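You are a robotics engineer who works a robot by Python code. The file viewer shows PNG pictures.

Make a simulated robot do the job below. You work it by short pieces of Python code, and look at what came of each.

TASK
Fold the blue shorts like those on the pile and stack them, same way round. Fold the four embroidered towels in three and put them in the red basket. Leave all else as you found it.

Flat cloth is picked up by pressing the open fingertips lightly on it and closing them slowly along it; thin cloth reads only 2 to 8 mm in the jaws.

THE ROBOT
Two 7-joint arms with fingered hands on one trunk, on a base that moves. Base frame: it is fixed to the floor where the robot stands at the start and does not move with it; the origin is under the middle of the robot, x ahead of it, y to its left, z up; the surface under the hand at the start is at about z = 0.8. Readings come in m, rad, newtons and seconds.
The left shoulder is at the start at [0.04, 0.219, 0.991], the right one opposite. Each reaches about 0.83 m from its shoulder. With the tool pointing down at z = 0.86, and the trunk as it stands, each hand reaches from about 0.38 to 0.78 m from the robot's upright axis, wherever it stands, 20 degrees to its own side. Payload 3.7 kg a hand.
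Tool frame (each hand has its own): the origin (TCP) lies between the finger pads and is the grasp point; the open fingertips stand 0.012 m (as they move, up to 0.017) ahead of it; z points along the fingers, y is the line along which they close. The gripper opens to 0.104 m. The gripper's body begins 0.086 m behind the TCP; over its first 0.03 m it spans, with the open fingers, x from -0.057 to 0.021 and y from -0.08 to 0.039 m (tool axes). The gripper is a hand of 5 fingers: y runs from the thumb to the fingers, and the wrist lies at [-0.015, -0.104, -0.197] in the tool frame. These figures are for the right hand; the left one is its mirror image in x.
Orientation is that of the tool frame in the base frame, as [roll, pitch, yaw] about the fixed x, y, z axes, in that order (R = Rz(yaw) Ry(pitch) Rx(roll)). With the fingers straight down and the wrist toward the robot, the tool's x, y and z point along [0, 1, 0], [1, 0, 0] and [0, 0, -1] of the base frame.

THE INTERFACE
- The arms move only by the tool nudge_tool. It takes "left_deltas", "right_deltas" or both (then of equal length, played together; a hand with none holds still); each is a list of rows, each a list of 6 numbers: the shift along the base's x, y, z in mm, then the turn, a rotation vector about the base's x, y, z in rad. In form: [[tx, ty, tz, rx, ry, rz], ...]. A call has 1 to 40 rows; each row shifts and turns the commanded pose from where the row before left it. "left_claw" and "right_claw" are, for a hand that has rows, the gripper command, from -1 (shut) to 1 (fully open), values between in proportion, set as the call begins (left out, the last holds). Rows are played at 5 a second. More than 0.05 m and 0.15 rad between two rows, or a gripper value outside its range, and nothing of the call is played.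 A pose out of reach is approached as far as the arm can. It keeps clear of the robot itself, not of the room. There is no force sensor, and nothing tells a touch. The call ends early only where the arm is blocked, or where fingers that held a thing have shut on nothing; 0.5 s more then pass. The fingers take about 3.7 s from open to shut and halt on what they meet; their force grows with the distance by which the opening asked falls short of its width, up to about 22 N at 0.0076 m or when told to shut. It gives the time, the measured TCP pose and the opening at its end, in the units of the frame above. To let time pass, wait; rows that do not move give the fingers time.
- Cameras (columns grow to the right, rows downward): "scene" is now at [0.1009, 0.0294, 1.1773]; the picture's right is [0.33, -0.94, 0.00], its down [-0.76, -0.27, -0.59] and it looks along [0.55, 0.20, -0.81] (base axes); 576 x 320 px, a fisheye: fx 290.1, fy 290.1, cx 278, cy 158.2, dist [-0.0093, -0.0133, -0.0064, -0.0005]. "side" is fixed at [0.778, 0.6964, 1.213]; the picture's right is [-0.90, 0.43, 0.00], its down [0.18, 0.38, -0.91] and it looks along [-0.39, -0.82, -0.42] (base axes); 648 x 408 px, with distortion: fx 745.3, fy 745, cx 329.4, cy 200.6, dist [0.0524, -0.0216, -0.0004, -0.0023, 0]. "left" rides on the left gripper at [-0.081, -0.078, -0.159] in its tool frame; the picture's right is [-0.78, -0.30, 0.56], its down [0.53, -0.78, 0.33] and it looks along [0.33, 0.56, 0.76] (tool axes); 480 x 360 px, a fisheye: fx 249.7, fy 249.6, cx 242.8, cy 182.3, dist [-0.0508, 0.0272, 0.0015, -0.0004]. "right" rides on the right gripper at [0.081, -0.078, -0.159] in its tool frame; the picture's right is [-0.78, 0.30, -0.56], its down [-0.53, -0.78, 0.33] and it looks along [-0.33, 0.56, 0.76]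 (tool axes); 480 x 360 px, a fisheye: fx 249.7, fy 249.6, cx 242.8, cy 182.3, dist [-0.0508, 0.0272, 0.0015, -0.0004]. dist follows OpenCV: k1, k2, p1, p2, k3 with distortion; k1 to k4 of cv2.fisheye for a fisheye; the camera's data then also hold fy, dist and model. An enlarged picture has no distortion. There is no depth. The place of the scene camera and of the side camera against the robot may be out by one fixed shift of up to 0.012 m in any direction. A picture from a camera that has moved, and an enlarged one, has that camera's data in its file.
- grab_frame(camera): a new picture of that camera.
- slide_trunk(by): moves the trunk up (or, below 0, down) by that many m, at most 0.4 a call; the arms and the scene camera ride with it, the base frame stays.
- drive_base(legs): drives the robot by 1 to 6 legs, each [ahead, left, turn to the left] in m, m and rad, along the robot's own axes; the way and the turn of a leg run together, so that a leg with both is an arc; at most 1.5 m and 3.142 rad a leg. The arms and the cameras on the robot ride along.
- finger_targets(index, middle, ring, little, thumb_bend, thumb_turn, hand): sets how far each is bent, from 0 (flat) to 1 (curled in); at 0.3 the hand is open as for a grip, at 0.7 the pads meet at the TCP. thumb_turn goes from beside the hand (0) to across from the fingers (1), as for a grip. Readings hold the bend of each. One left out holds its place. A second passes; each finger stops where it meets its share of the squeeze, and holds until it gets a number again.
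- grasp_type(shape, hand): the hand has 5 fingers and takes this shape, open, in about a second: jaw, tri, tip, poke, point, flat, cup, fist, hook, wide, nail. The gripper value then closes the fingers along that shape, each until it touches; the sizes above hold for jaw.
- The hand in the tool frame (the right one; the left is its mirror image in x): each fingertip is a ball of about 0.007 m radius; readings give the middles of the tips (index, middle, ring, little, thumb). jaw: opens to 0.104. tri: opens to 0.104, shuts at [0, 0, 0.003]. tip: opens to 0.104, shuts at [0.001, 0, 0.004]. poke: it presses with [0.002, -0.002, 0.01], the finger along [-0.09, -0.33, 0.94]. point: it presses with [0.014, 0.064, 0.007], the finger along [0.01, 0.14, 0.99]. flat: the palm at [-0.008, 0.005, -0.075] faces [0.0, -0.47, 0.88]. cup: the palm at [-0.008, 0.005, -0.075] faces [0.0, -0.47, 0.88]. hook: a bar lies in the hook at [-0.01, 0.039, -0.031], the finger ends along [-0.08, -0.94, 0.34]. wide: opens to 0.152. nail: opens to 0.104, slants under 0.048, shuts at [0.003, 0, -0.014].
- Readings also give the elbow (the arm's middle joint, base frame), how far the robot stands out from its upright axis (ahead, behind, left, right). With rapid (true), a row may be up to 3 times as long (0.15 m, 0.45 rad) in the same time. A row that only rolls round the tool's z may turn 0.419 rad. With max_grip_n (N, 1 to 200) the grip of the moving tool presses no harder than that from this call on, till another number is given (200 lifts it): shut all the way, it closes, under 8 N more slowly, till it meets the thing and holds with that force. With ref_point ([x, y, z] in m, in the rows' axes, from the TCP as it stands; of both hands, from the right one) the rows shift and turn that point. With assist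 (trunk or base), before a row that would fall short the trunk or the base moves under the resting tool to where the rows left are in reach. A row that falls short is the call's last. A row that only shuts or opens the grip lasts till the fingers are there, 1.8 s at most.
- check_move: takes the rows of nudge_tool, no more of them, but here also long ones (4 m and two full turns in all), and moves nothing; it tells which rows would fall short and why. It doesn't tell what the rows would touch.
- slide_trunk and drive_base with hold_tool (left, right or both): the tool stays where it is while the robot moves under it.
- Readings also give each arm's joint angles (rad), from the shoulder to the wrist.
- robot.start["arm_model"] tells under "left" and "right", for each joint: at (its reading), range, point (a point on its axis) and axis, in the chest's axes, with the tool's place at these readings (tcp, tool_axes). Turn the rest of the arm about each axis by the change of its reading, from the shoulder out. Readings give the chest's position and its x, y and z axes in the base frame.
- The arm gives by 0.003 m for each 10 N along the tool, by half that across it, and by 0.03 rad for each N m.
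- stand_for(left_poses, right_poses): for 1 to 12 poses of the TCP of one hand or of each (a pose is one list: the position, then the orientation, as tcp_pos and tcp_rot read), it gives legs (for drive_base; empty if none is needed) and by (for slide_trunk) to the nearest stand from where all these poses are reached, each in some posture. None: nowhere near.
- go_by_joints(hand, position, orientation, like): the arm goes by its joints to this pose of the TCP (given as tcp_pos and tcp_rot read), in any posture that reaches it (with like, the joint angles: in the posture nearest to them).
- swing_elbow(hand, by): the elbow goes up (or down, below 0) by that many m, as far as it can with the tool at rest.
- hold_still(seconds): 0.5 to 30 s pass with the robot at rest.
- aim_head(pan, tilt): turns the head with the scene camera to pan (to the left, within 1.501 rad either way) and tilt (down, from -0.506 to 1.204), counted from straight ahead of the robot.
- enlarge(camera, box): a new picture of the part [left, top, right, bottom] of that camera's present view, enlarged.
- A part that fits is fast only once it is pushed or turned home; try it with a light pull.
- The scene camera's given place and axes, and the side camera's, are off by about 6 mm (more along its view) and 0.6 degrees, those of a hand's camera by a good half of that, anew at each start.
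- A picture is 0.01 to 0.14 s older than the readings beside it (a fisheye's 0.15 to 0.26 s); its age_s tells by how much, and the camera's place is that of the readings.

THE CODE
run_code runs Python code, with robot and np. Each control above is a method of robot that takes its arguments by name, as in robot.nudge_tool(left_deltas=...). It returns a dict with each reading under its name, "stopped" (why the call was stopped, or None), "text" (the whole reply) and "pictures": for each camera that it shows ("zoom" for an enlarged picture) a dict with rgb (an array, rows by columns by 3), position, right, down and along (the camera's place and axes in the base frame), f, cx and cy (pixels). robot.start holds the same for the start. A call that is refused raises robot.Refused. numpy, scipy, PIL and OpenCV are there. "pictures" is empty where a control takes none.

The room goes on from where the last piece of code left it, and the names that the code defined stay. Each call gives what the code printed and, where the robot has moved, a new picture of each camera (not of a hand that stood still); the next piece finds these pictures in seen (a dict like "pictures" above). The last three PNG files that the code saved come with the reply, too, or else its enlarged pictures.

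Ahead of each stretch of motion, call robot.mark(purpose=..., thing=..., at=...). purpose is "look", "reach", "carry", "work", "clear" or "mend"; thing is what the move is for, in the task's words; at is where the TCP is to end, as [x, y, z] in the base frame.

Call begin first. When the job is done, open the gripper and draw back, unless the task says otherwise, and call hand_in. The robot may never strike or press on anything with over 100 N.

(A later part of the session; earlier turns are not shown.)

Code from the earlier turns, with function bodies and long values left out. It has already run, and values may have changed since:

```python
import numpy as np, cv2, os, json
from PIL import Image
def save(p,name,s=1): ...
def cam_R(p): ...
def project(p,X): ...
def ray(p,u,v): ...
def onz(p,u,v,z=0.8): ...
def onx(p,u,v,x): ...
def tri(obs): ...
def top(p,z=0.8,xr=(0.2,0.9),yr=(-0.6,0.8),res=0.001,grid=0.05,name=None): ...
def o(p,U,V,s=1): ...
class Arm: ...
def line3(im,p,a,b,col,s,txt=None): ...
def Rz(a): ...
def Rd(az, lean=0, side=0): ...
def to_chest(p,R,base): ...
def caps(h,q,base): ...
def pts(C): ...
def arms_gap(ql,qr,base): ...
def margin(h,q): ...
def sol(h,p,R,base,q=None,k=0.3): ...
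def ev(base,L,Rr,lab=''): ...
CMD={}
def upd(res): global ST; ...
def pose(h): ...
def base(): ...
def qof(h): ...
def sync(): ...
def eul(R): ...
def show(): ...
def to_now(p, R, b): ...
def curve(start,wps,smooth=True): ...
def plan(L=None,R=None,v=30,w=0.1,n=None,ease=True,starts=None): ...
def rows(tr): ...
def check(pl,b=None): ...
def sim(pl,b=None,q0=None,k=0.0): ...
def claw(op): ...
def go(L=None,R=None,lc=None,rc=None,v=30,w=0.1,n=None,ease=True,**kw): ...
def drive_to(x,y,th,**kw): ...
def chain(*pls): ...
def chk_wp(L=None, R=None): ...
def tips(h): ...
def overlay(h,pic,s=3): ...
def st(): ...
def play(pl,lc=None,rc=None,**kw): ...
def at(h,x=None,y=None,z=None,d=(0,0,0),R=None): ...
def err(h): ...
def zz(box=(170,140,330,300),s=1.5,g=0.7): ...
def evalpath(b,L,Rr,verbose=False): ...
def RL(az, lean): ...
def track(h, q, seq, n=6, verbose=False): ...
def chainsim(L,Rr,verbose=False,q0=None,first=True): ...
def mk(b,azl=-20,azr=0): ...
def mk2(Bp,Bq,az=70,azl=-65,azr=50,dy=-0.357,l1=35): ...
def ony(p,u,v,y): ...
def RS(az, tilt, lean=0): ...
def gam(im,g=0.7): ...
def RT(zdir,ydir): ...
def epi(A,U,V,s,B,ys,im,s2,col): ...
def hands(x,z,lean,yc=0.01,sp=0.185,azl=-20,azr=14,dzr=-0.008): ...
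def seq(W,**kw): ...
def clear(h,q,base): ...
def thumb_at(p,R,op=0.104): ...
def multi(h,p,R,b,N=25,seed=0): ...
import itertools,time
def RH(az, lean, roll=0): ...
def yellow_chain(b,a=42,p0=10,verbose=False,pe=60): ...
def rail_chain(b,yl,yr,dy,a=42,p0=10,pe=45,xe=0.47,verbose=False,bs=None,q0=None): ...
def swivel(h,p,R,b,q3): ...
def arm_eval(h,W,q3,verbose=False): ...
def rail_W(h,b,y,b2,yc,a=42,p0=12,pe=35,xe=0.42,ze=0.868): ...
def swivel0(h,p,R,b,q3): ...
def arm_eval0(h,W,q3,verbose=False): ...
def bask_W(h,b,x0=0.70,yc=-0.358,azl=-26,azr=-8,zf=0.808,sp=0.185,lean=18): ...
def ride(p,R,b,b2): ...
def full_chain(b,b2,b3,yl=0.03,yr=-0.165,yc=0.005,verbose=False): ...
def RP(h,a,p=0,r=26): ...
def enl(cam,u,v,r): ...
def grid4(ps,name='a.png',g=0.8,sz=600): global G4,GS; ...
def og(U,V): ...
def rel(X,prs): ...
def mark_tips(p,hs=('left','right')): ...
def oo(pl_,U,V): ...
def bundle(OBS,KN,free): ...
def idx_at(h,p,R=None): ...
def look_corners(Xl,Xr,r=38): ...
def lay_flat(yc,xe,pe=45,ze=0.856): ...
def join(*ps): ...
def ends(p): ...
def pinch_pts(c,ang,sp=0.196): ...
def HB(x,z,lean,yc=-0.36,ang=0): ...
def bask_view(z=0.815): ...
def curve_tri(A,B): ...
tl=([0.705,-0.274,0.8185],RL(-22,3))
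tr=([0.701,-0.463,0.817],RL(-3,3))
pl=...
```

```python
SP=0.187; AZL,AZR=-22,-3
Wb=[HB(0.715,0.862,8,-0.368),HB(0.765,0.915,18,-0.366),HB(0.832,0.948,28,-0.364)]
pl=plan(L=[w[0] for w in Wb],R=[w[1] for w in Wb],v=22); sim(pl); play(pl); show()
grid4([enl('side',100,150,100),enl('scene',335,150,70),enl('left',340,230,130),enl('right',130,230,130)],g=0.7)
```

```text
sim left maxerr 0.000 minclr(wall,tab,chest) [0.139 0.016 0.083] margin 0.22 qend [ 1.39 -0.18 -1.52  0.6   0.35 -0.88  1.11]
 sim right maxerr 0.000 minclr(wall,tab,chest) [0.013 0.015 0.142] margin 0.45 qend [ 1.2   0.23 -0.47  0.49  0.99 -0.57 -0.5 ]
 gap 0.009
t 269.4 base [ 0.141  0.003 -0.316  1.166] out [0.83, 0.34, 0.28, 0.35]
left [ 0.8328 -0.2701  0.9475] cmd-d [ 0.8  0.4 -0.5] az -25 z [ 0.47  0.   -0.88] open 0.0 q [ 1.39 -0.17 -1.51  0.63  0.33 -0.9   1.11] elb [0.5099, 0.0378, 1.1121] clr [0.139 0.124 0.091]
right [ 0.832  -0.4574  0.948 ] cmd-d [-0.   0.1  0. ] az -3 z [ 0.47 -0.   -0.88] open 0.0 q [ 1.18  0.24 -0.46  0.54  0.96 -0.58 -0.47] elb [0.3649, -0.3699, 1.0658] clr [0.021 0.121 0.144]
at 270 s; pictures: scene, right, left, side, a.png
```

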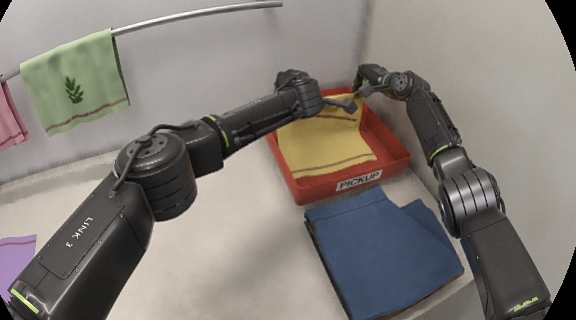

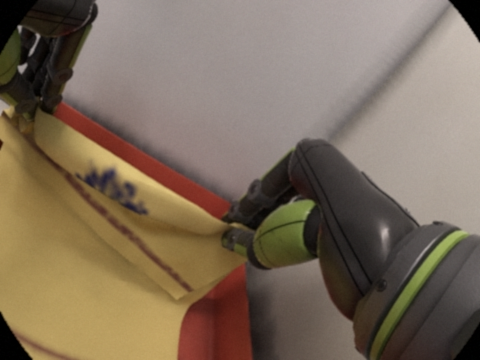

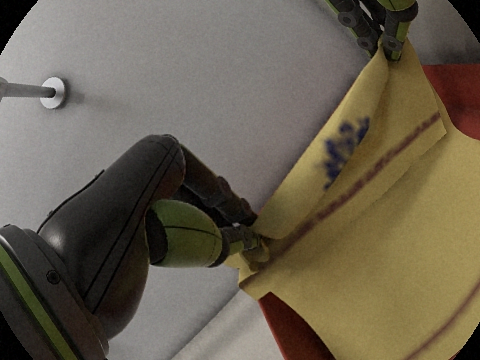

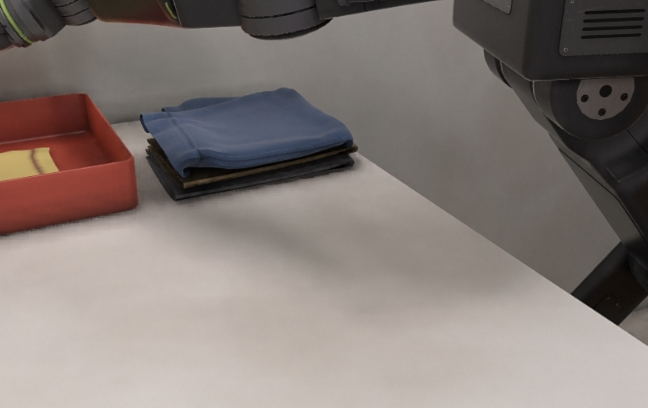

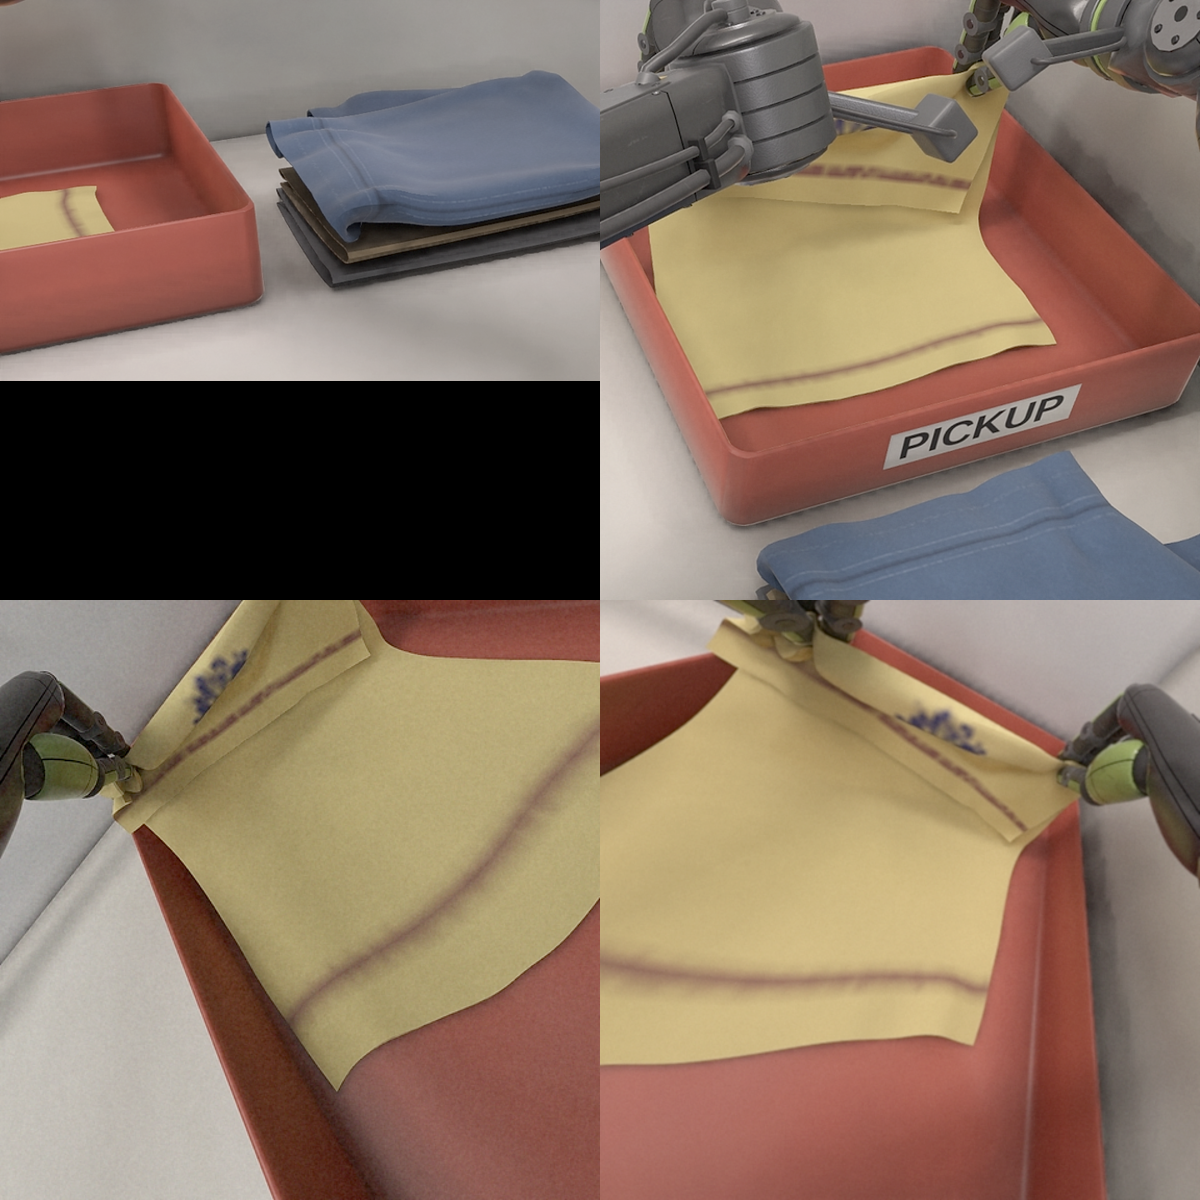

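```python
out=[]
for bx,by,th in itertools.product([0.02,0.05,0.08],[0.02,0.06,0.10],[-0.05,-0.15,-0.25]):
    b=(bx,by,th,base()[3]); yc=0.0
    Wt=[HB(0.46,1.12,8,yc),HB(0.47,1.07,8,yc),HB(0.60,0.95,5,yc),HB(0.735,0.824,-8,yc),HB(0.735,0.812,-12,yc)]
    up=[ride(*x,b,base()) for x in HB(0.55,1.16,15,-0.08)]
    s,_=chainsim([(*HB(0.72,1.16,22,-0.34)[0],base()),up[0]]+[(*w[0],b) for w in Wt],[(*HB(0.72,1.16,22,-0.34)[1],base()),up[1]]+[(*w[1],b) for w in Wt])
    out.append((min(0.06-10*max(s[0],s[5]),s[2],s[3],s[6]+0.03,s[7],s[8],s[4]/5,s[9]/5),b,s))
out.sort(key=lambda x:-x[0])
for x in out[:8]: print(np.round(x[0],3),np.round(x[1],2),x[2])
```

```text
0.014 [ 0.08  0.06 -0.05  1.17] [0.    0.156 0.079 0.041 0.105 0.    0.013 0.07  0.041 0.068 0.009]
0.013 [ 0.08  0.1  -0.05  1.17] [0.    0.156 0.079 0.043 0.071 0.    0.018 0.07  0.056 0.065 0.009]
0.01 [ 0.08  0.06 -0.15  1.17] [0.    0.156 0.079 0.03  0.049 0.    0.023 0.07  0.053 0.057 0.009]
0.007 [ 0.08  0.1  -0.15  1.17] [0.    0.156 0.079 0.036 0.037 0.    0.023 0.07  0.062 0.055 0.009]
0.006 [ 0.08  0.02 -0.15  1.17] [0.003 0.156 0.079 0.03  0.037 0.001 0.023 0.07  0.047 0.032 0.007]
0.006 [ 0.08  0.02 -0.05  1.17] [0.    0.156 0.079 0.039 0.097 0.    0.023 0.07  0.038 0.03  0.009]
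0.0 [ 0.05  0.06 -0.05  1.17] [0.006 0.156 0.079 0.07  0.096 0.003 0.023 0.07  0.071 0.033 0.009]
-0.01 [ 0.05  0.02 -0.05  1.17] [0.    0.156 0.079 0.068 0.154 0.007 0.023 0.07  0.067 0.033 0.007]
at 270 s; pictures: none, as the robot has not moved
```

```python
bt=(0.075,0.07,-0.06,base()[3]); yc=0.0
robot.mark(purpose='mend',thing='yellow towel',at=[0.735,0.094,0.826])
up=[ride(*x,bt,base())[:2] for x in HB(0.56,1.165,15,-0.09)]; print(np.round(up[0][0],3),np.round(up[1][0],3))
w1=HB(0.76,1.05,24,-0.364); w2=HB(0.70,1.155,20,-0.35)
pl=plan(L=[w1[0],w2[0],up[0]],R=[w1[1],w2[1],up[1]],v=28); sim(pl); print(check(pl))
play(pl); drive_to(*bt[:3]); show()
P={c:robot.grab_frame(camera=c)['pictures'][c] for c in ('side','scene')}
```

```text
[ 0.594 -0.184  1.165] [ 0.546 -0.365  1.165]
 sim left maxerr 0.000 minclr(wall,tab,chest) [0.139 0.094 0.091] margin 0.23 qend [ 1.66  0.23 -1.12  1.81  0.9  -1.73  1.02]
 sim right maxerr 0.000 minclr(wall,tab,chest) [0.018 0.116 0.143] margin 0.07 qend [ 1.21  0.65 -0.45  2.06  0.79 -1.94  0.69]
 gap 0.009
every row is in reach
t 276.4 base [ 0.078  0.063 -0.059  1.166] out [0.54, 0.34, 0.35, 0.5]
left [ 0.5651 -0.0032  1.1652] cmd-d [0. 0. 0.] az -23 z [ 0.26  0.   -0.97] open 0.0 q [ 1.81  0.27 -1.27  1.81  1.01 -1.61  1.11] elb [0.433, 0.3299, 1.2451] clr [0.391 0.26  0.138]
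right [ 0.5643 -0.1901  1.1656] cmd-d [0. 0. 0.] az -3 z [ 0.26  0.   -0.97] open 0.0 q [ 1.28  0.74 -0.55  2.05  0.88 -1.86  0.76] elb [0.324, -0.3781, 1.1141] clr [0.125 0.179 0.167]
at 277 s; pictures: scene, right, left, side
```

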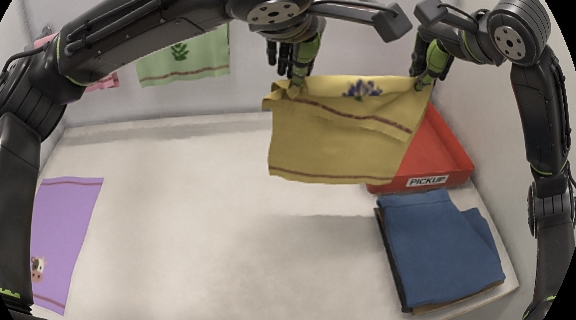

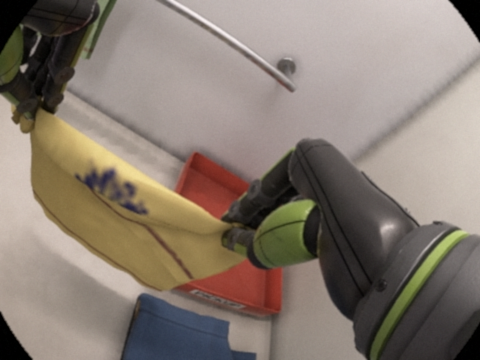

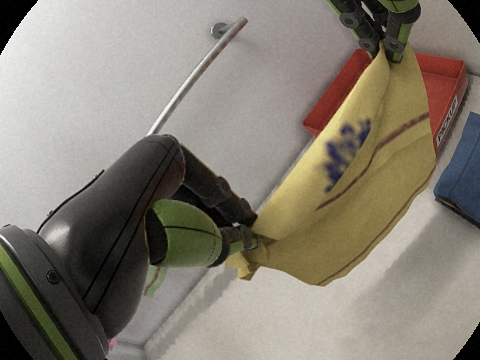

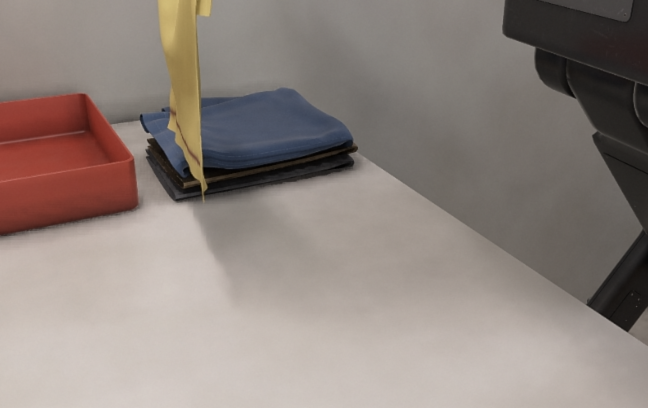

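```python
Wt=[HB(0.485,1.105,8,-0.005),HB(0.485,1.065,8,0),HB(0.54,1.02,8,0),HB(0.645,0.915,2,0),HB(0.735,0.826,-8,0)]
pl=plan(L=[w[0] for w in Wt],R=[w[1] for w in Wt],v=22); sim(pl); print(check(pl)); play(pl); show()
grid4([enl('side',150,290,115),enl('scene',290,170,75),enl('left',330,210,130),enl('right',130,200,130)],g=0.7)
```

```text
sim left maxerr 0.000 minclr(wall,tab,chest) [0.191 0.094 0.062] margin 0.21 qend [ 1.28  0.22 -1.43  0.83  1.19 -0.93  0.35]
 sim right maxerr 0.000 minclr(wall,tab,chest) [0.126 0.078 0.065] margin 0.04 qend [ 1.19  0.22 -1.2   0.84  0.81 -1.11  0.63]
 gap 0.009
every row is in reach
t 284.8 base [ 0.08   0.064 -0.059  1.166] out [0.72, 0.34, 0.34, 0.35]
left [0.7363 0.0927 0.826 ] cmd-d [ 1.3 -0.8  0. ] az -22 z [-0.14 -0.   -0.99] open 0.0 q [ 1.27  0.23 -1.42  0.86  1.16 -0.93  0.37] elb [0.4321, 0.3148, 1.0779] clr [0.19  0.098 0.138]
right [ 0.7351 -0.0927  0.8255] cmd-d [ 0.1  0.8 -0.5] az -3 z [-0.14  0.   -0.99] open 0.0 q [ 1.25  0.26 -1.36  0.87  0.94 -1.06  0.69] elb [0.3958, -0.2361, 1.0741] clr [0.196 0.08  0.142]
at 285 s; pictures: scene, right, left, side, a.png
```

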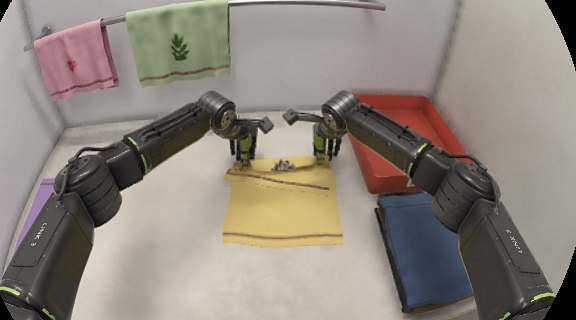

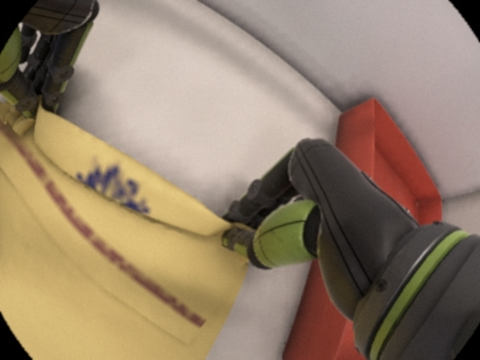

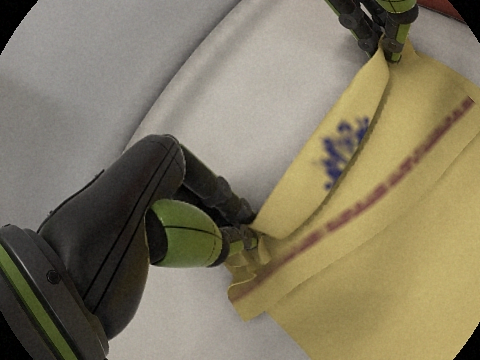

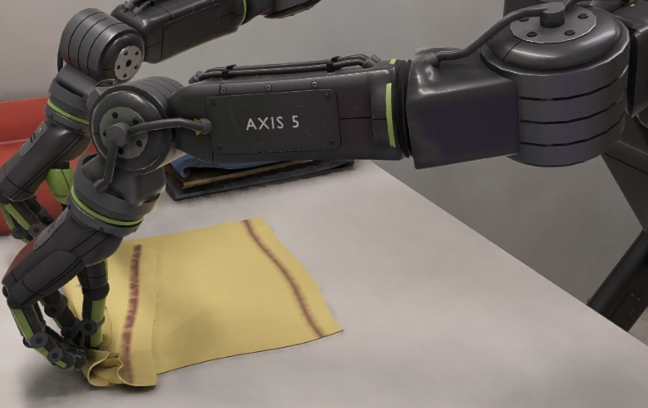

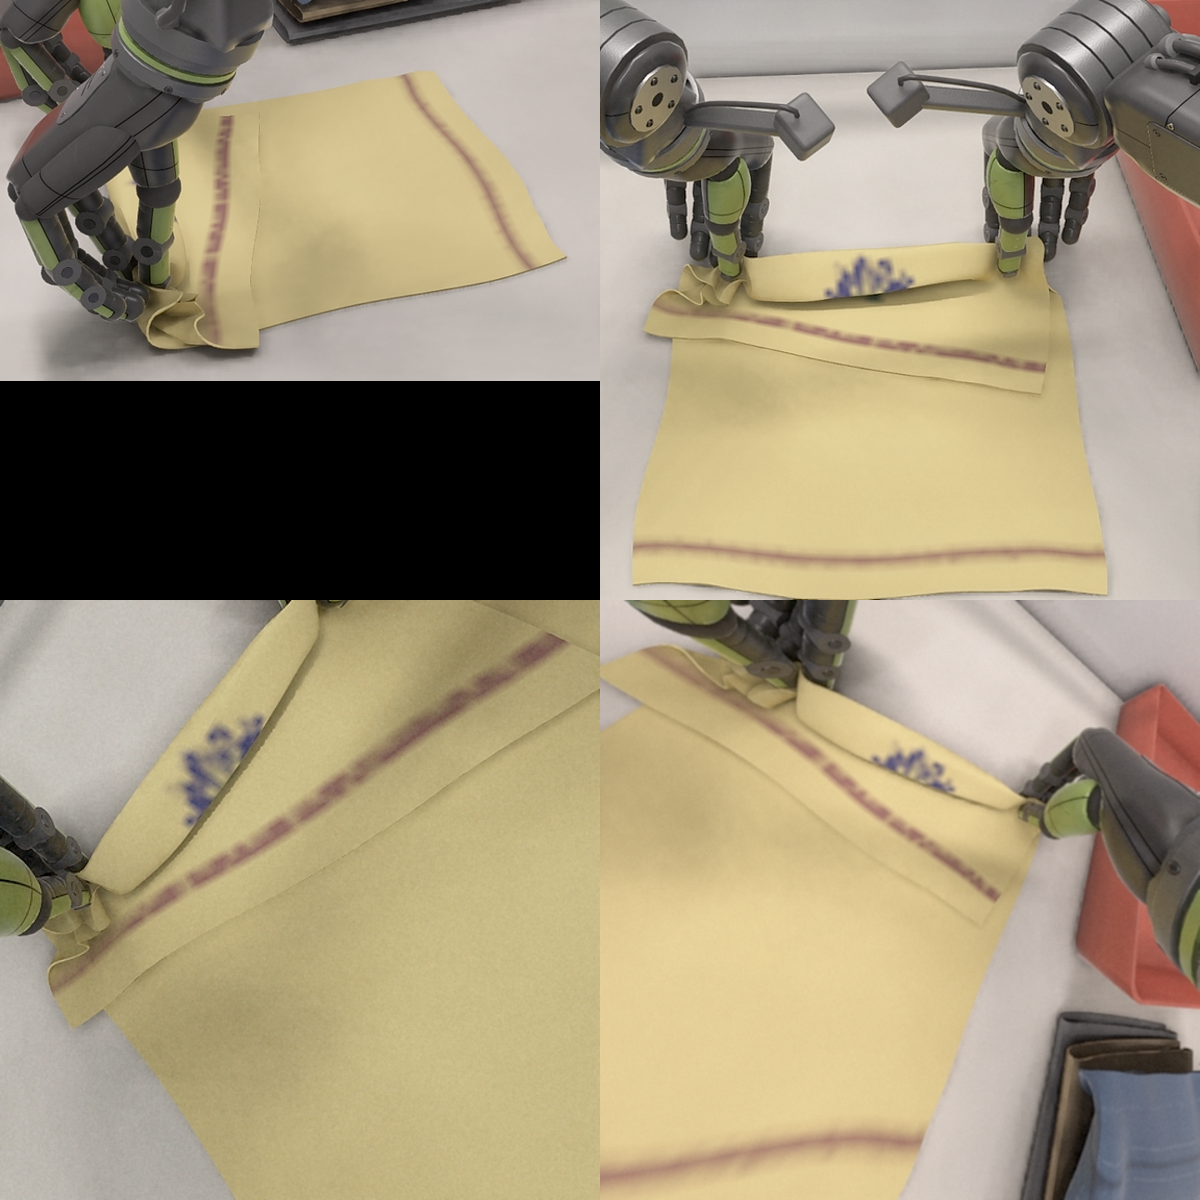

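```python
def table_view(xr,yr,z=0.803,res=0.0007,cams=('scene','side','left','right'),name='a.png'):
    ims=[]; c=np.array([np.mean(xr),np.mean(yr),z])
    for cam in cams:
        p=robot.grab_frame(camera=cam)['pictures'][cam]
        if cam=='scene':
            uv=project(p,np.array([[x,y,z] for x in xr for y in yr])); m=(uv.max(0)+uv.min(0))/2; p=enl(cam,m[0],m[1],min(150,(uv.max(0)-uv.min(0)).max()/2+4))
        ims.append(gam(top(p,z,xr,yr,res),0.8))
    while len(ims)%2: ims.append(np.zeros_like(ims[0]))
    Image.fromarray(np.vstack([np.hstack(ims[i:i+2]) for i in range(0,len(ims),2)])).save(name)
table_view((0.43,0.80),(-0.2,0.2))
```

```text
at 285 s; pictures: a.png
```

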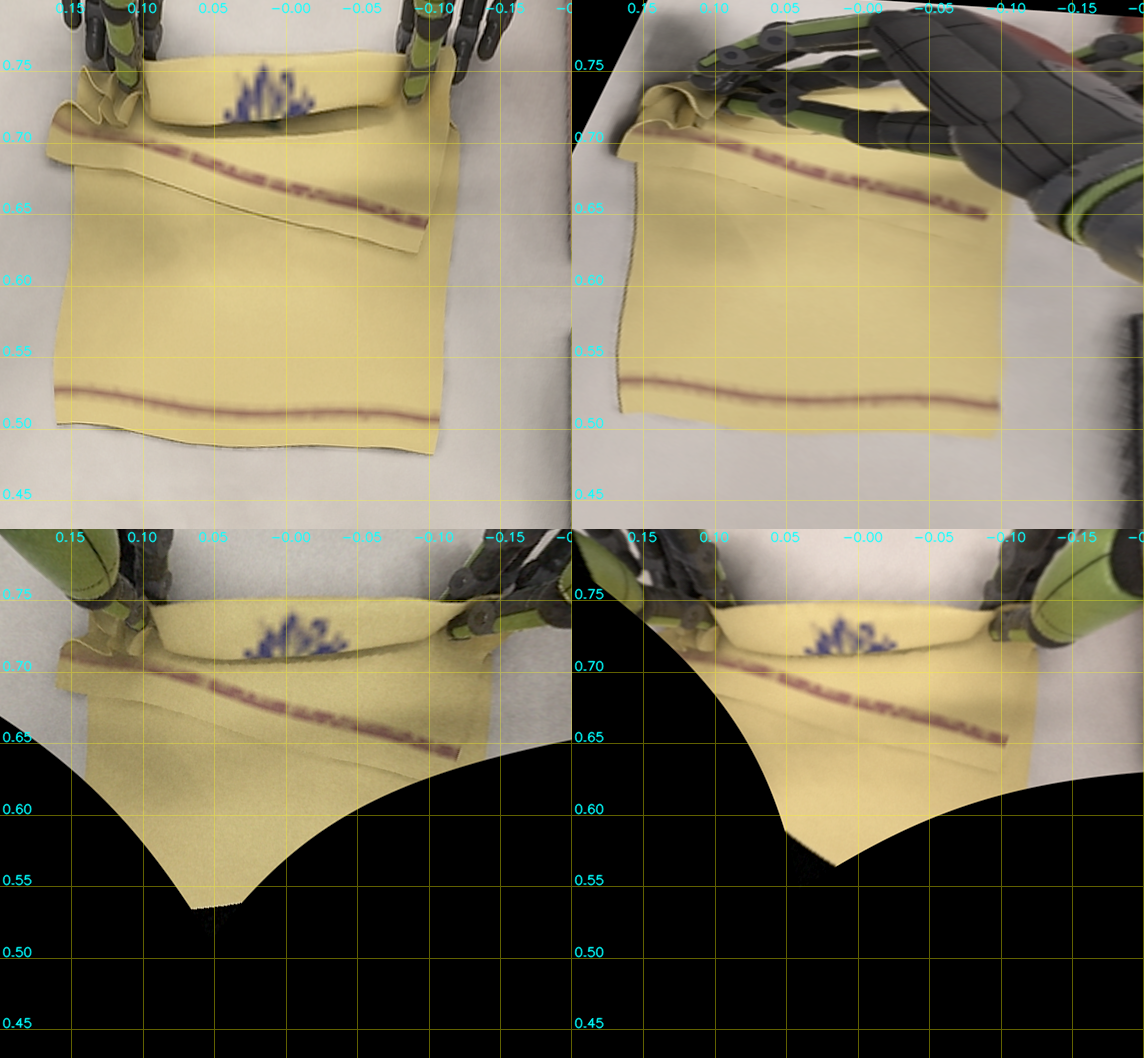

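```python
yl,yr=CMD['left'][0][1],CMD['right'][0][1]
p1=plan(L=[([0.742,yl,0.8185],RL(-22,3))],R=[([0.742,yr,0.8155],RL(-3,3))],n=3,ease=False)
p2=plan(L=[([0.803,yl,0.8175],RL(-20,6))],R=[([0.803,yr,0.8148],RL(-3,6))],n=7,ease=False,starts=ends(p1))
p3=plan(L=[([0.803,yl+0.003,0.84],RL(-20,6)),([0.76,yl+0.02,0.89],RL(-16,4))],R=[([0.803,yr,0.84],RL(-3,6)),([0.76,yr-0.01,0.89],RL(-3,4))],v=22,starts=ends(p2))
pl=join(p1,p2,p3); sim(pl); print(check(pl))
play(pl,lc=0.04,rc=0.04); show()
table_view((0.45,0.85),(-0.2,0.2))
```

```text
sim left maxerr 0.000 minclr(wall,tab,chest) [0.14  0.079 0.116] margin 0.49 qend [ 1.35  0.36 -1.46  1.1   0.93 -0.92  0.68]
 sim right maxerr 0.000 minclr(wall,tab,chest) [0.145 0.066 0.118] margin 0.50 qend [ 1.31  0.36 -1.37  1.07  0.8  -1.01  0.84]
 gap 0.005
every row is in reach
t 289.1 base [ 0.08   0.064 -0.059  1.166] out [0.75, 0.34, 0.38, 0.39]
left [0.7607 0.1131 0.8899] cmd-d [ 0.7 -0.4 -0.1] az -16 z [ 0.07  0.   -1.  ] open 0.0395 q [ 1.36  0.36 -1.47  1.11  0.93 -0.92  0.69] elb [0.432, 0.3549, 1.1038] clr [0.181 0.157 0.161]
right [ 0.7606 -0.1036  0.8897] cmd-d [ 0.6 -0.1 -0.3] az -3 z [ 0.07  0.   -1.  ] open 0.0395 q [ 1.32  0.37 -1.39  1.08  0.81 -1.01  0.84] elb [0.391, -0.2701, 1.095] clr [0.186 0.115 0.163]
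at 289 s; pictures: scene, right, left, side, a.png
```

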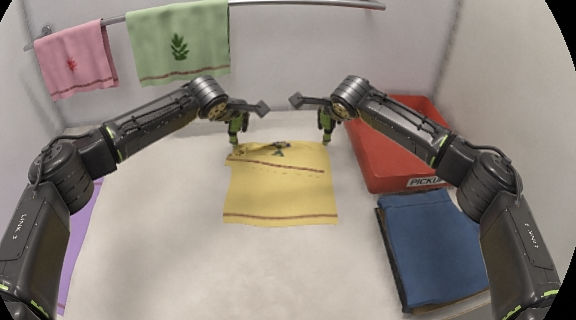

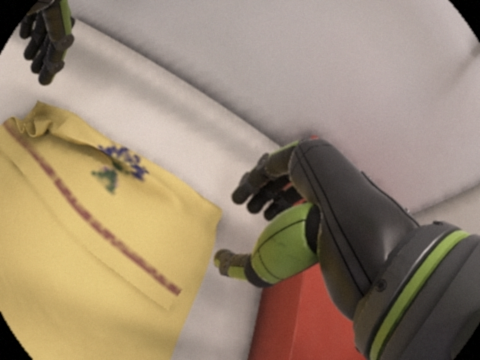

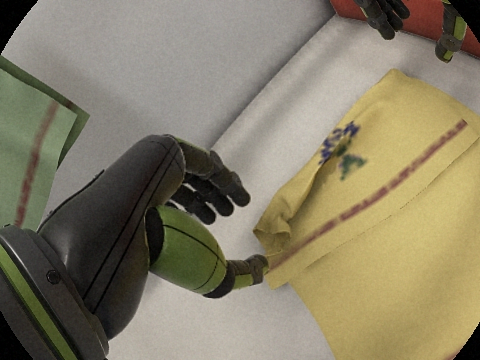

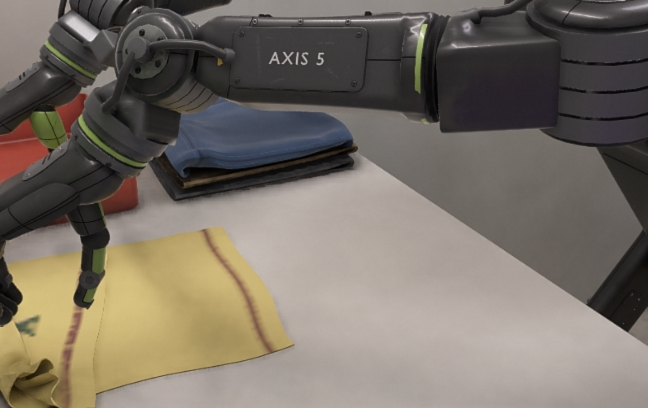

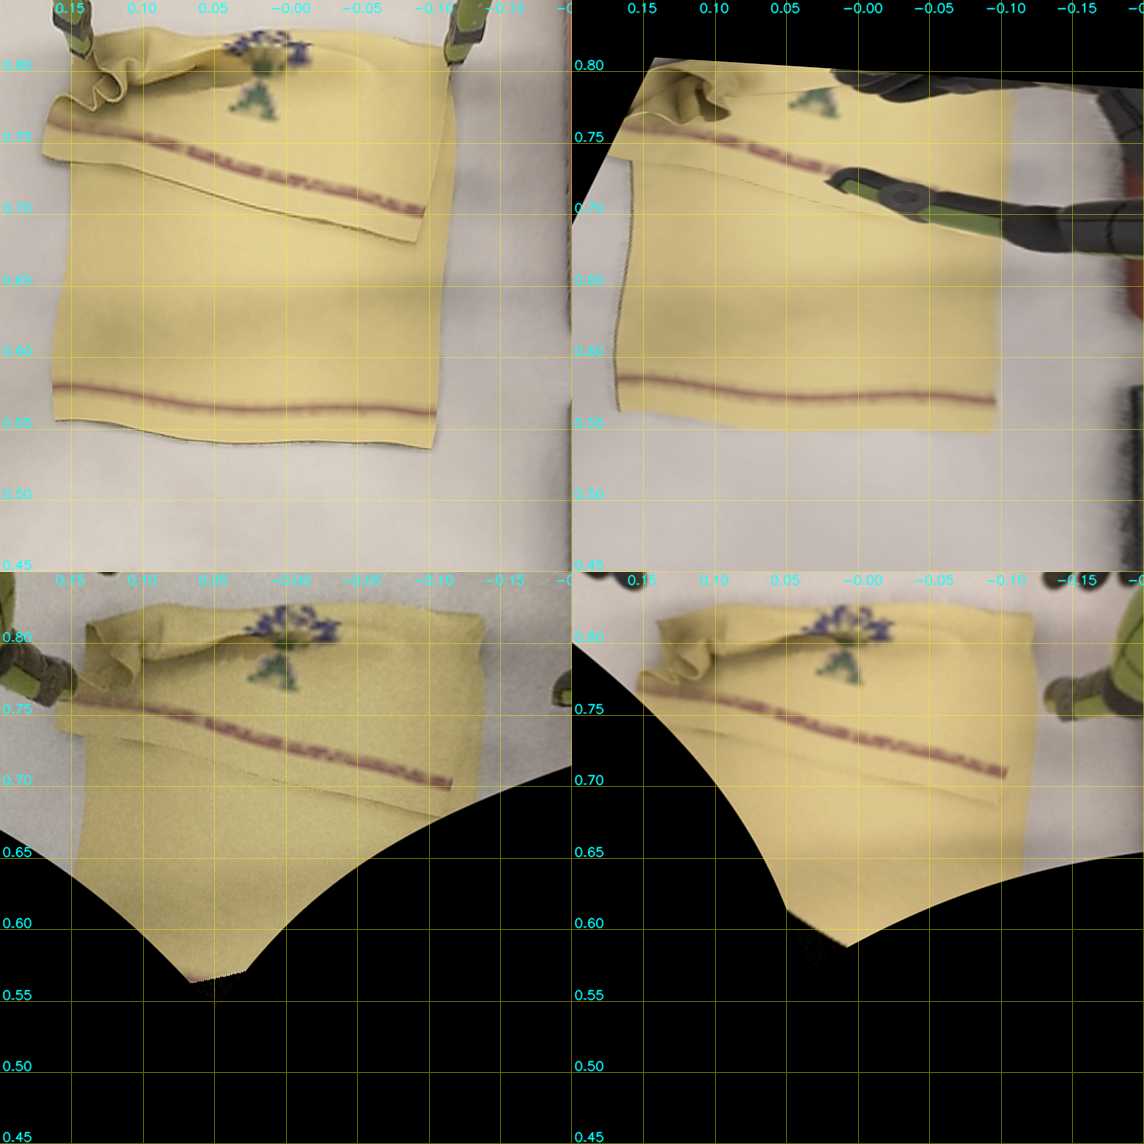

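```python
grid4([enl('left',285,235,45),enl('right',45,125,45),enl('side',45,370,45),enl('scene',240,155,18)],g=0.7)
```

```text
at 289 s; pictures: a.png
```

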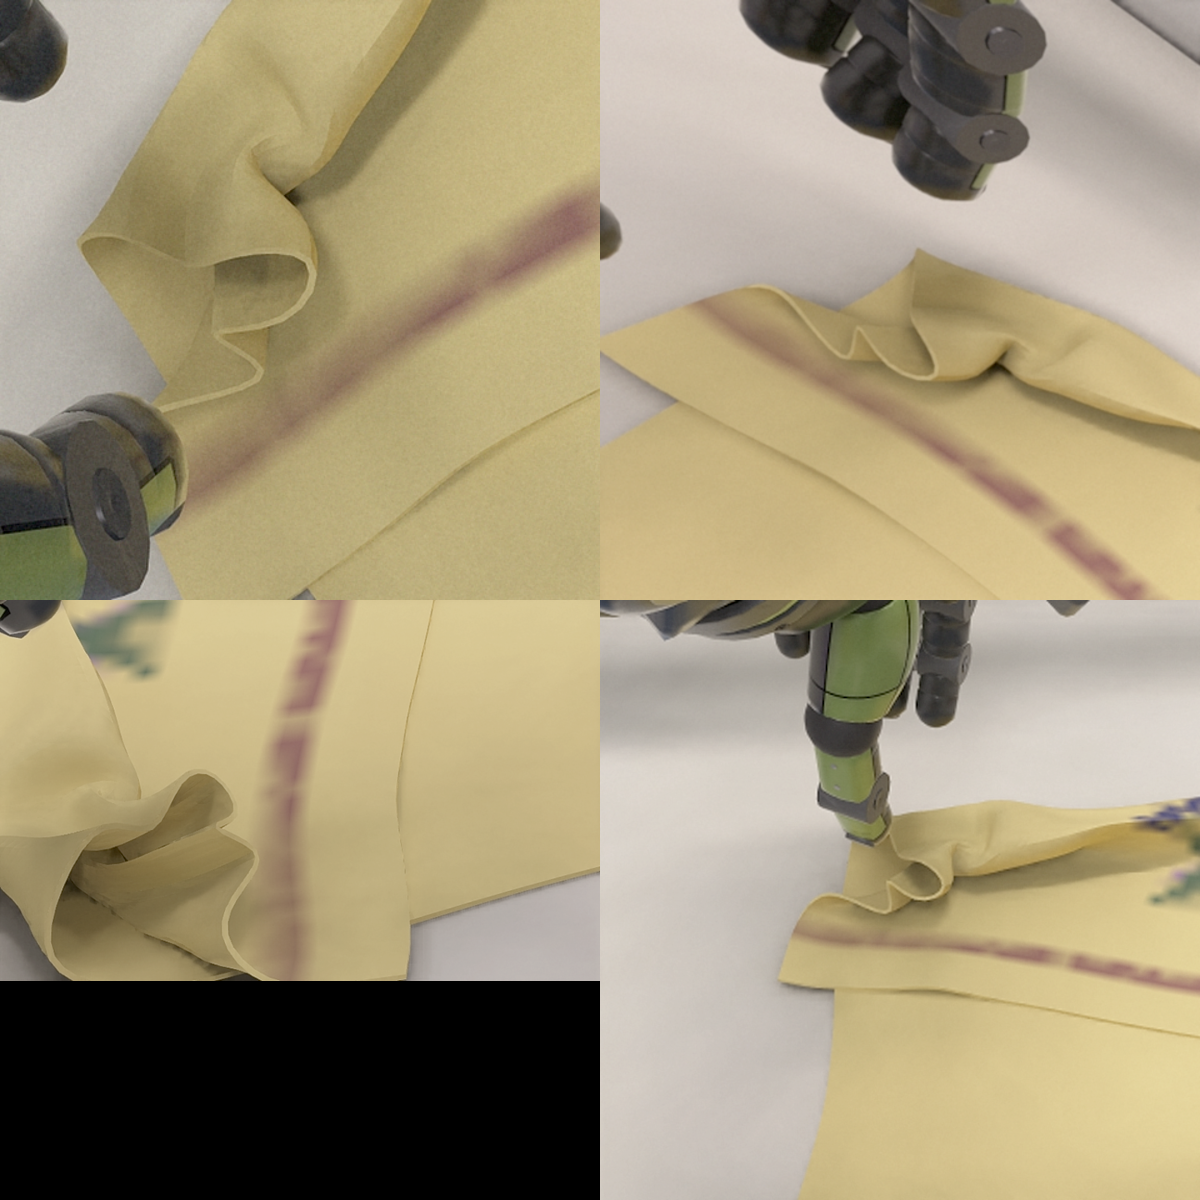

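```python
robot.mark(purpose='mend',thing='yellow towel',at=[0.749,0.149,0.812])
go(L=[([0.778,0.145,0.845],Rd(-19,-1)),([0.780,0.147,0.8125],Rd(-19,-1))],lc=0.045,v=18); show()
grid4([enl('left',245,235,70),enl('side',60,360,60)],g=0.7)
```

```text
t 291.3 base [ 0.08   0.064 -0.059  1.166] out [0.77, 0.34, 0.35, 0.39]
left [0.7814 0.1463 0.8129] cmd-d [ 1.4 -0.7  0.4] az -19 z [-0.01  0.   -1.  ] open 0.0437 q [ 1.25  0.25 -1.41  0.73  1.13 -0.78  0.29] elb [0.4292, 0.3231, 1.0709] clr [0.154 0.082 0.14 ]
right [ 0.7605 -0.1038  0.8895] cmd-d [ 0.5 -0.3 -0.5] az -3 z [ 0.07  0.   -1.  ] open 0.0395 q [ 1.32  0.37 -1.39  1.08  0.81 -1.01  0.84] elb [0.3909, -0.2711, 1.0949] clr [0.186 0.115 0.163]
at 291 s; pictures: scene, left, side, a.png
```

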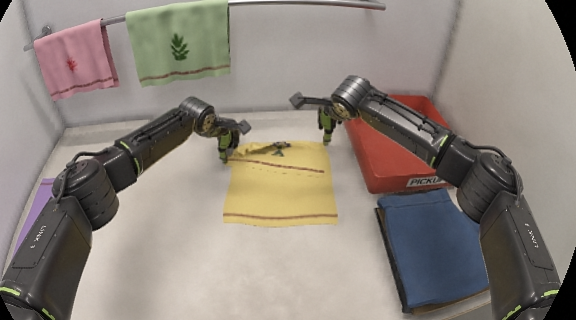

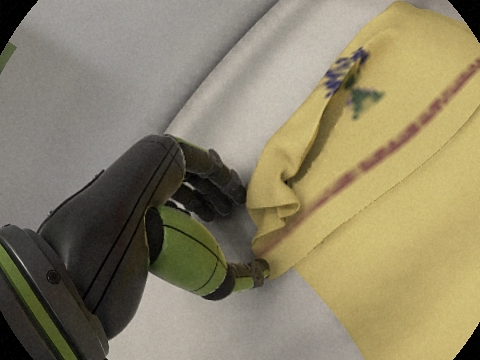

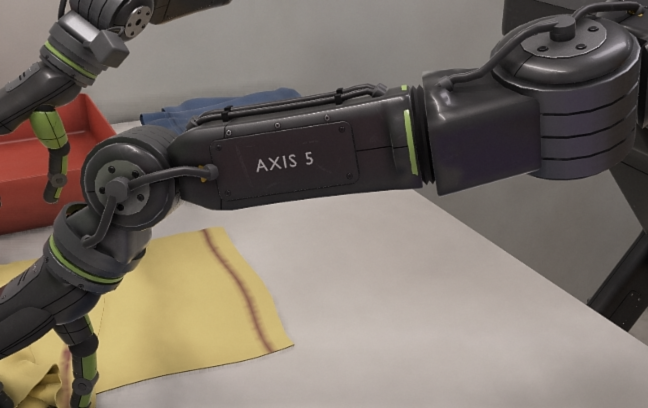

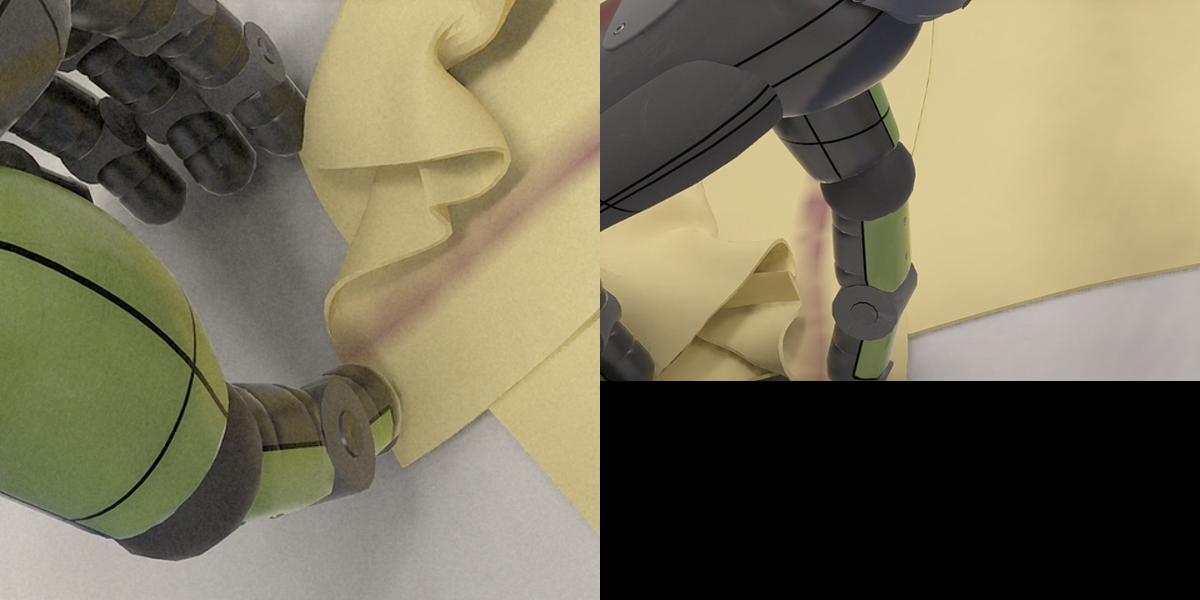

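```python
for n,uv,z in [('index ball',(268,122),0.809),('thumb ball',(365,405),0.809),('M edge far',(303,155),0.804),('M edge',(348,243),0.802),('top corner',(322,168),0.815),('loop2 bottom',(376,170),0.806),('loop2 edge',(335,290),0.81),('A corner',(405,466),0.802),('M/A cross',(490,410),0.802)]:
    print(n,np.round(onz(*og(*uv),z),3))
print(np.round(tips('left'),3))
```

```text
index ball [0.811 0.135 0.809]
thumb ball [0.75  0.157 0.809]
M edge far [0.802 0.136 0.804]
M edge [0.779 0.141 0.802]
top corner [0.788 0.132 0.815]
loop2 bottom [0.784 0.125 0.806]
loop2 edge [0.77  0.147 0.81 ]
A corner [0.739 0.161 0.802]
M/A cross [0.735 0.141 0.802]
[[0.806 0.13  0.809]
 [0.812 0.147 0.809]
 [0.818 0.164 0.812]
 [0.826 0.176 0.825]
 [0.754 0.155 0.811]]
at 291 s; pictures: none, as the robot has not moved
```

```python
go(L=[([0.782,0.145,0.835],Rd(-22,-1)),([0.7725,0.1395,0.836],Rd(-26,-1)),([0.7722,0.140,0.811],Rd(-26,-1))],lc=0.031,v=12); show()
z1=enl('left',245,235,70)
d=pose('left')[0][2]-CMD['left'][0][2]; print(d)
grid4([z1,enl('side',60,360,60)],g=0.7)
```

```text
t 292.9 base [ 0.079  0.064 -0.059  1.166] out [0.76, 0.34, 0.36, 0.39]
left [0.7732 0.1382 0.8147] cmd-d [ 1.  -1.8  3.7] az -26 z [-0.01  0.01 -1.  ] open 0.0311 q [ 1.25  0.27 -1.4   0.75  1.23 -0.76  0.13] elb [0.4279, 0.3279, 1.0706] clr [0.161 0.085 0.142]
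right [ 0.76   -0.1037  0.8898] cmd-d [ 0.  -0.2 -0.2] az -3 z [ 0.07  0.   -1.  ] open 0.0395 q [ 1.32  0.37 -1.39  1.08  0.81 -1.01  0.84] elb [0.3909, -0.2711, 1.0949] clr [0.187 0.115 0.163]
0.0036999999999999256
at 293 s; pictures: scene, left, side, a.png
```

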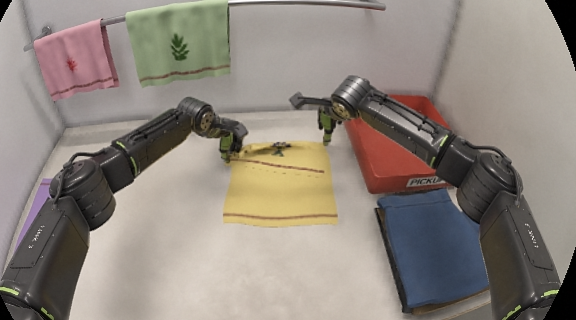

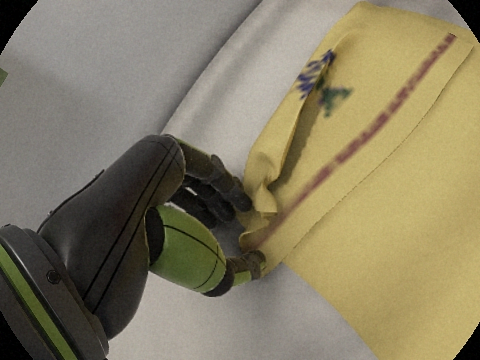

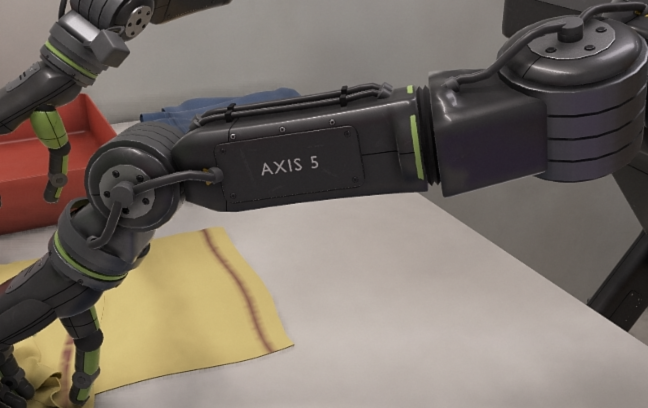

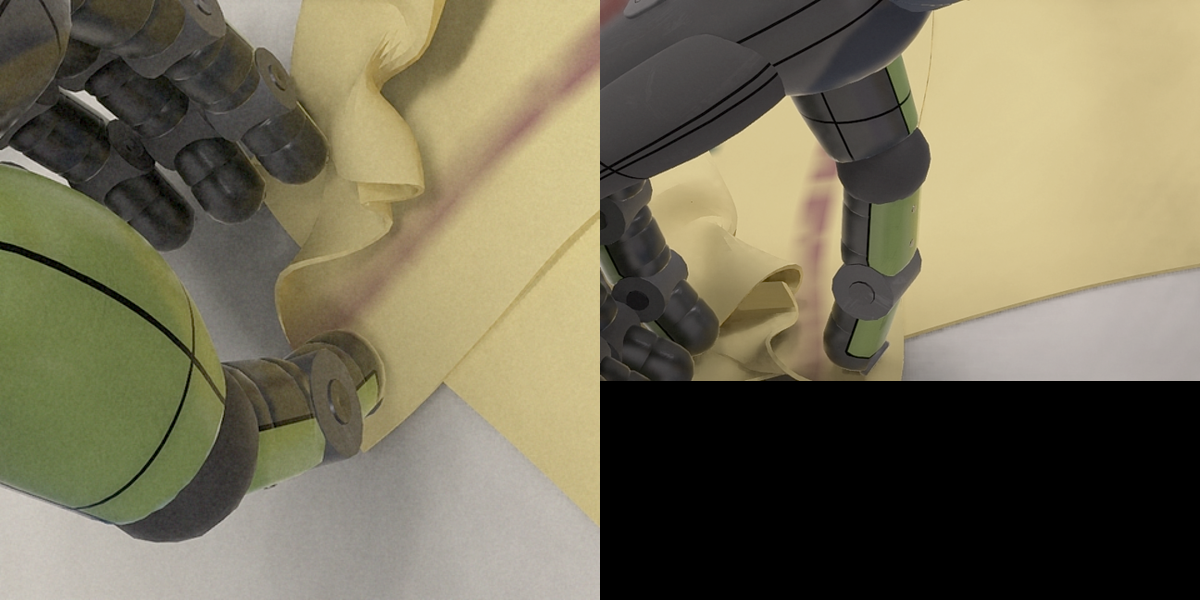

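```python
p1=plan(L=[([0.7695,0.1403,0.8112],Rd(-25,2))],n=1,ease=False)
p2=plan(L=[([0.735,0.145,0.8102],Rd(-14,1))],n=12,ease=False,starts=ends(p1))
play(join(p1,p2),lc=0.104); show()
grid4([enl('left',260,240,110),enl('side',80,350,80)],g=0.7)
```

```text
t 295.9 base [ 0.08   0.064 -0.059  1.167] out [0.75, 0.34, 0.4, 0.39]
left [0.7353 0.1443 0.8111] cmd-d [ 0.3 -0.7  0.9] az -14 z [ 0.02 -0.01 -1.  ] open 0.0969 q [ 1.22  0.43 -1.48  1.15  0.86 -0.84  0.75] elb [0.4152, 0.377, 1.0671] clr [0.203 0.08  0.165]
right [ 0.7601 -0.1035  0.8895] cmd-d [ 0.1  0.  -0.5] az -3 z [ 0.07  0.   -1.  ] open 0.0395 q [ 1.32  0.37 -1.39  1.08  0.81 -1.    0.84] elb [0.39, -0.271, 1.0951] clr [0.186 0.115 0.163]
at 296 s; pictures: scene, left, side, a.png
```

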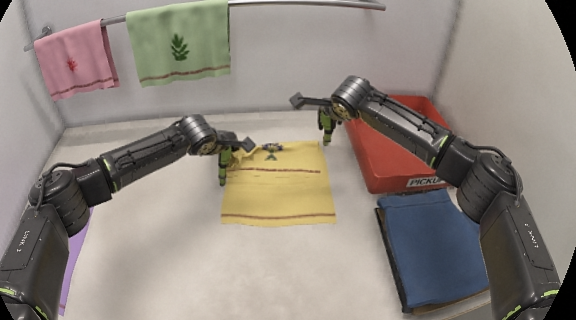

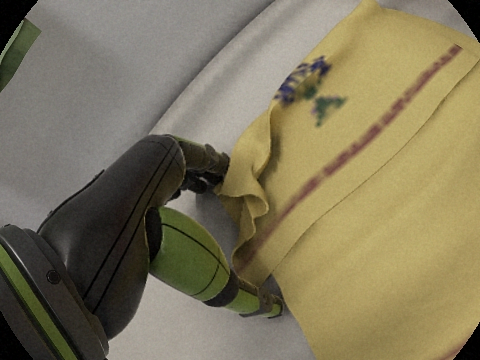

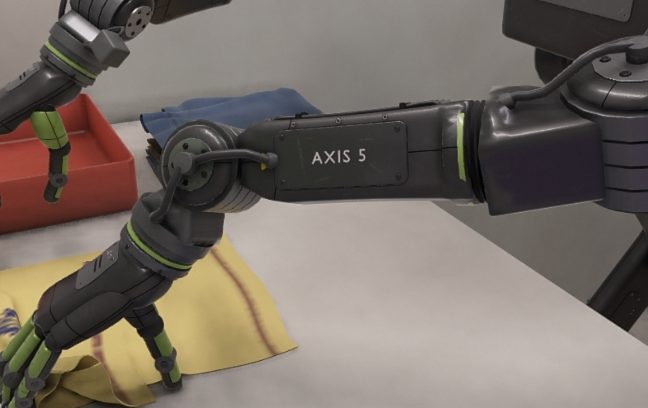

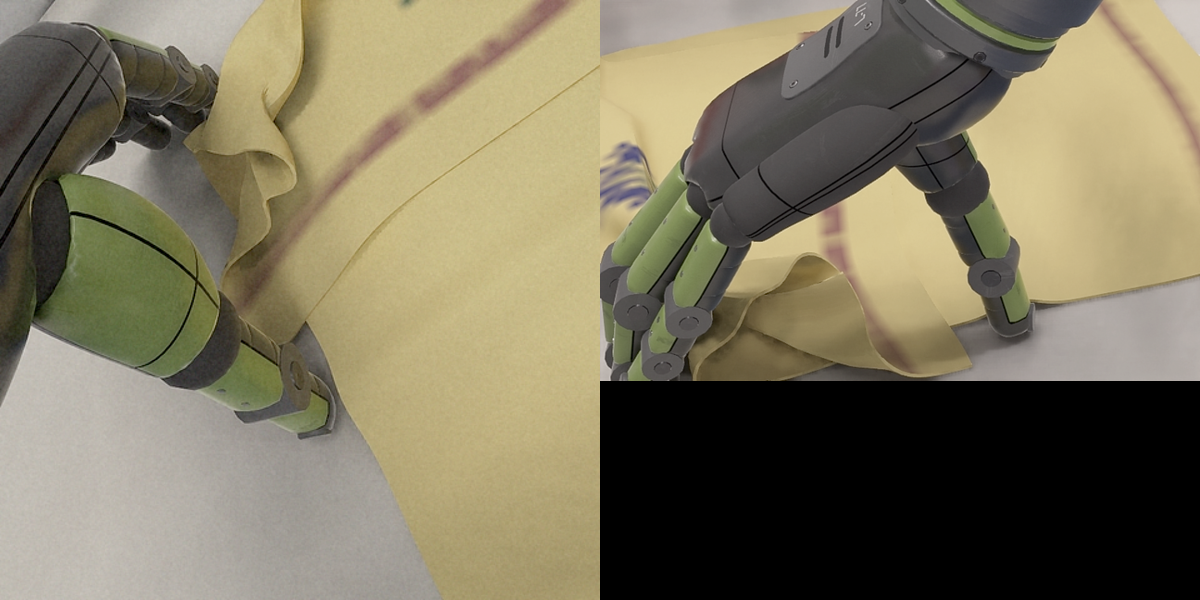

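```python
go(L=[at('left',d=(0,0.002,0.035))],n=3,ease=False)
go(L=[([0.76,0.135,0.89],Rd(-16,0))],lc=0.045,v=14); show()
table_view((0.5,0.87),(-0.17,0.23))
```

```text
t 301.2 base [ 0.08   0.064 -0.059  1.166] out [0.75, 0.34, 0.39, 0.39]
left [0.7599 0.1348 0.8914] cmd-d [-0.1 -0.2  1.4] az -16 z [-0.  0. -1.] open 0.0427 q [ 1.35  0.37 -1.41  1.06  1.02 -0.97  0.57] elb [0.4301, 0.3602, 1.1041] clr [0.177 0.158 0.163]
right [ 0.7603 -0.1036  0.8895] cmd-d [ 0.3 -0.1 -0.5] az -3 z [ 0.07  0.   -1.  ] open 0.0395 q [ 1.32  0.37 -1.39  1.08  0.81 -1.01  0.84] elb [0.39, -0.271, 1.0958] clr [0.186 0.115 0.163]
at 301 s; pictures: scene, left, side, a.png
```

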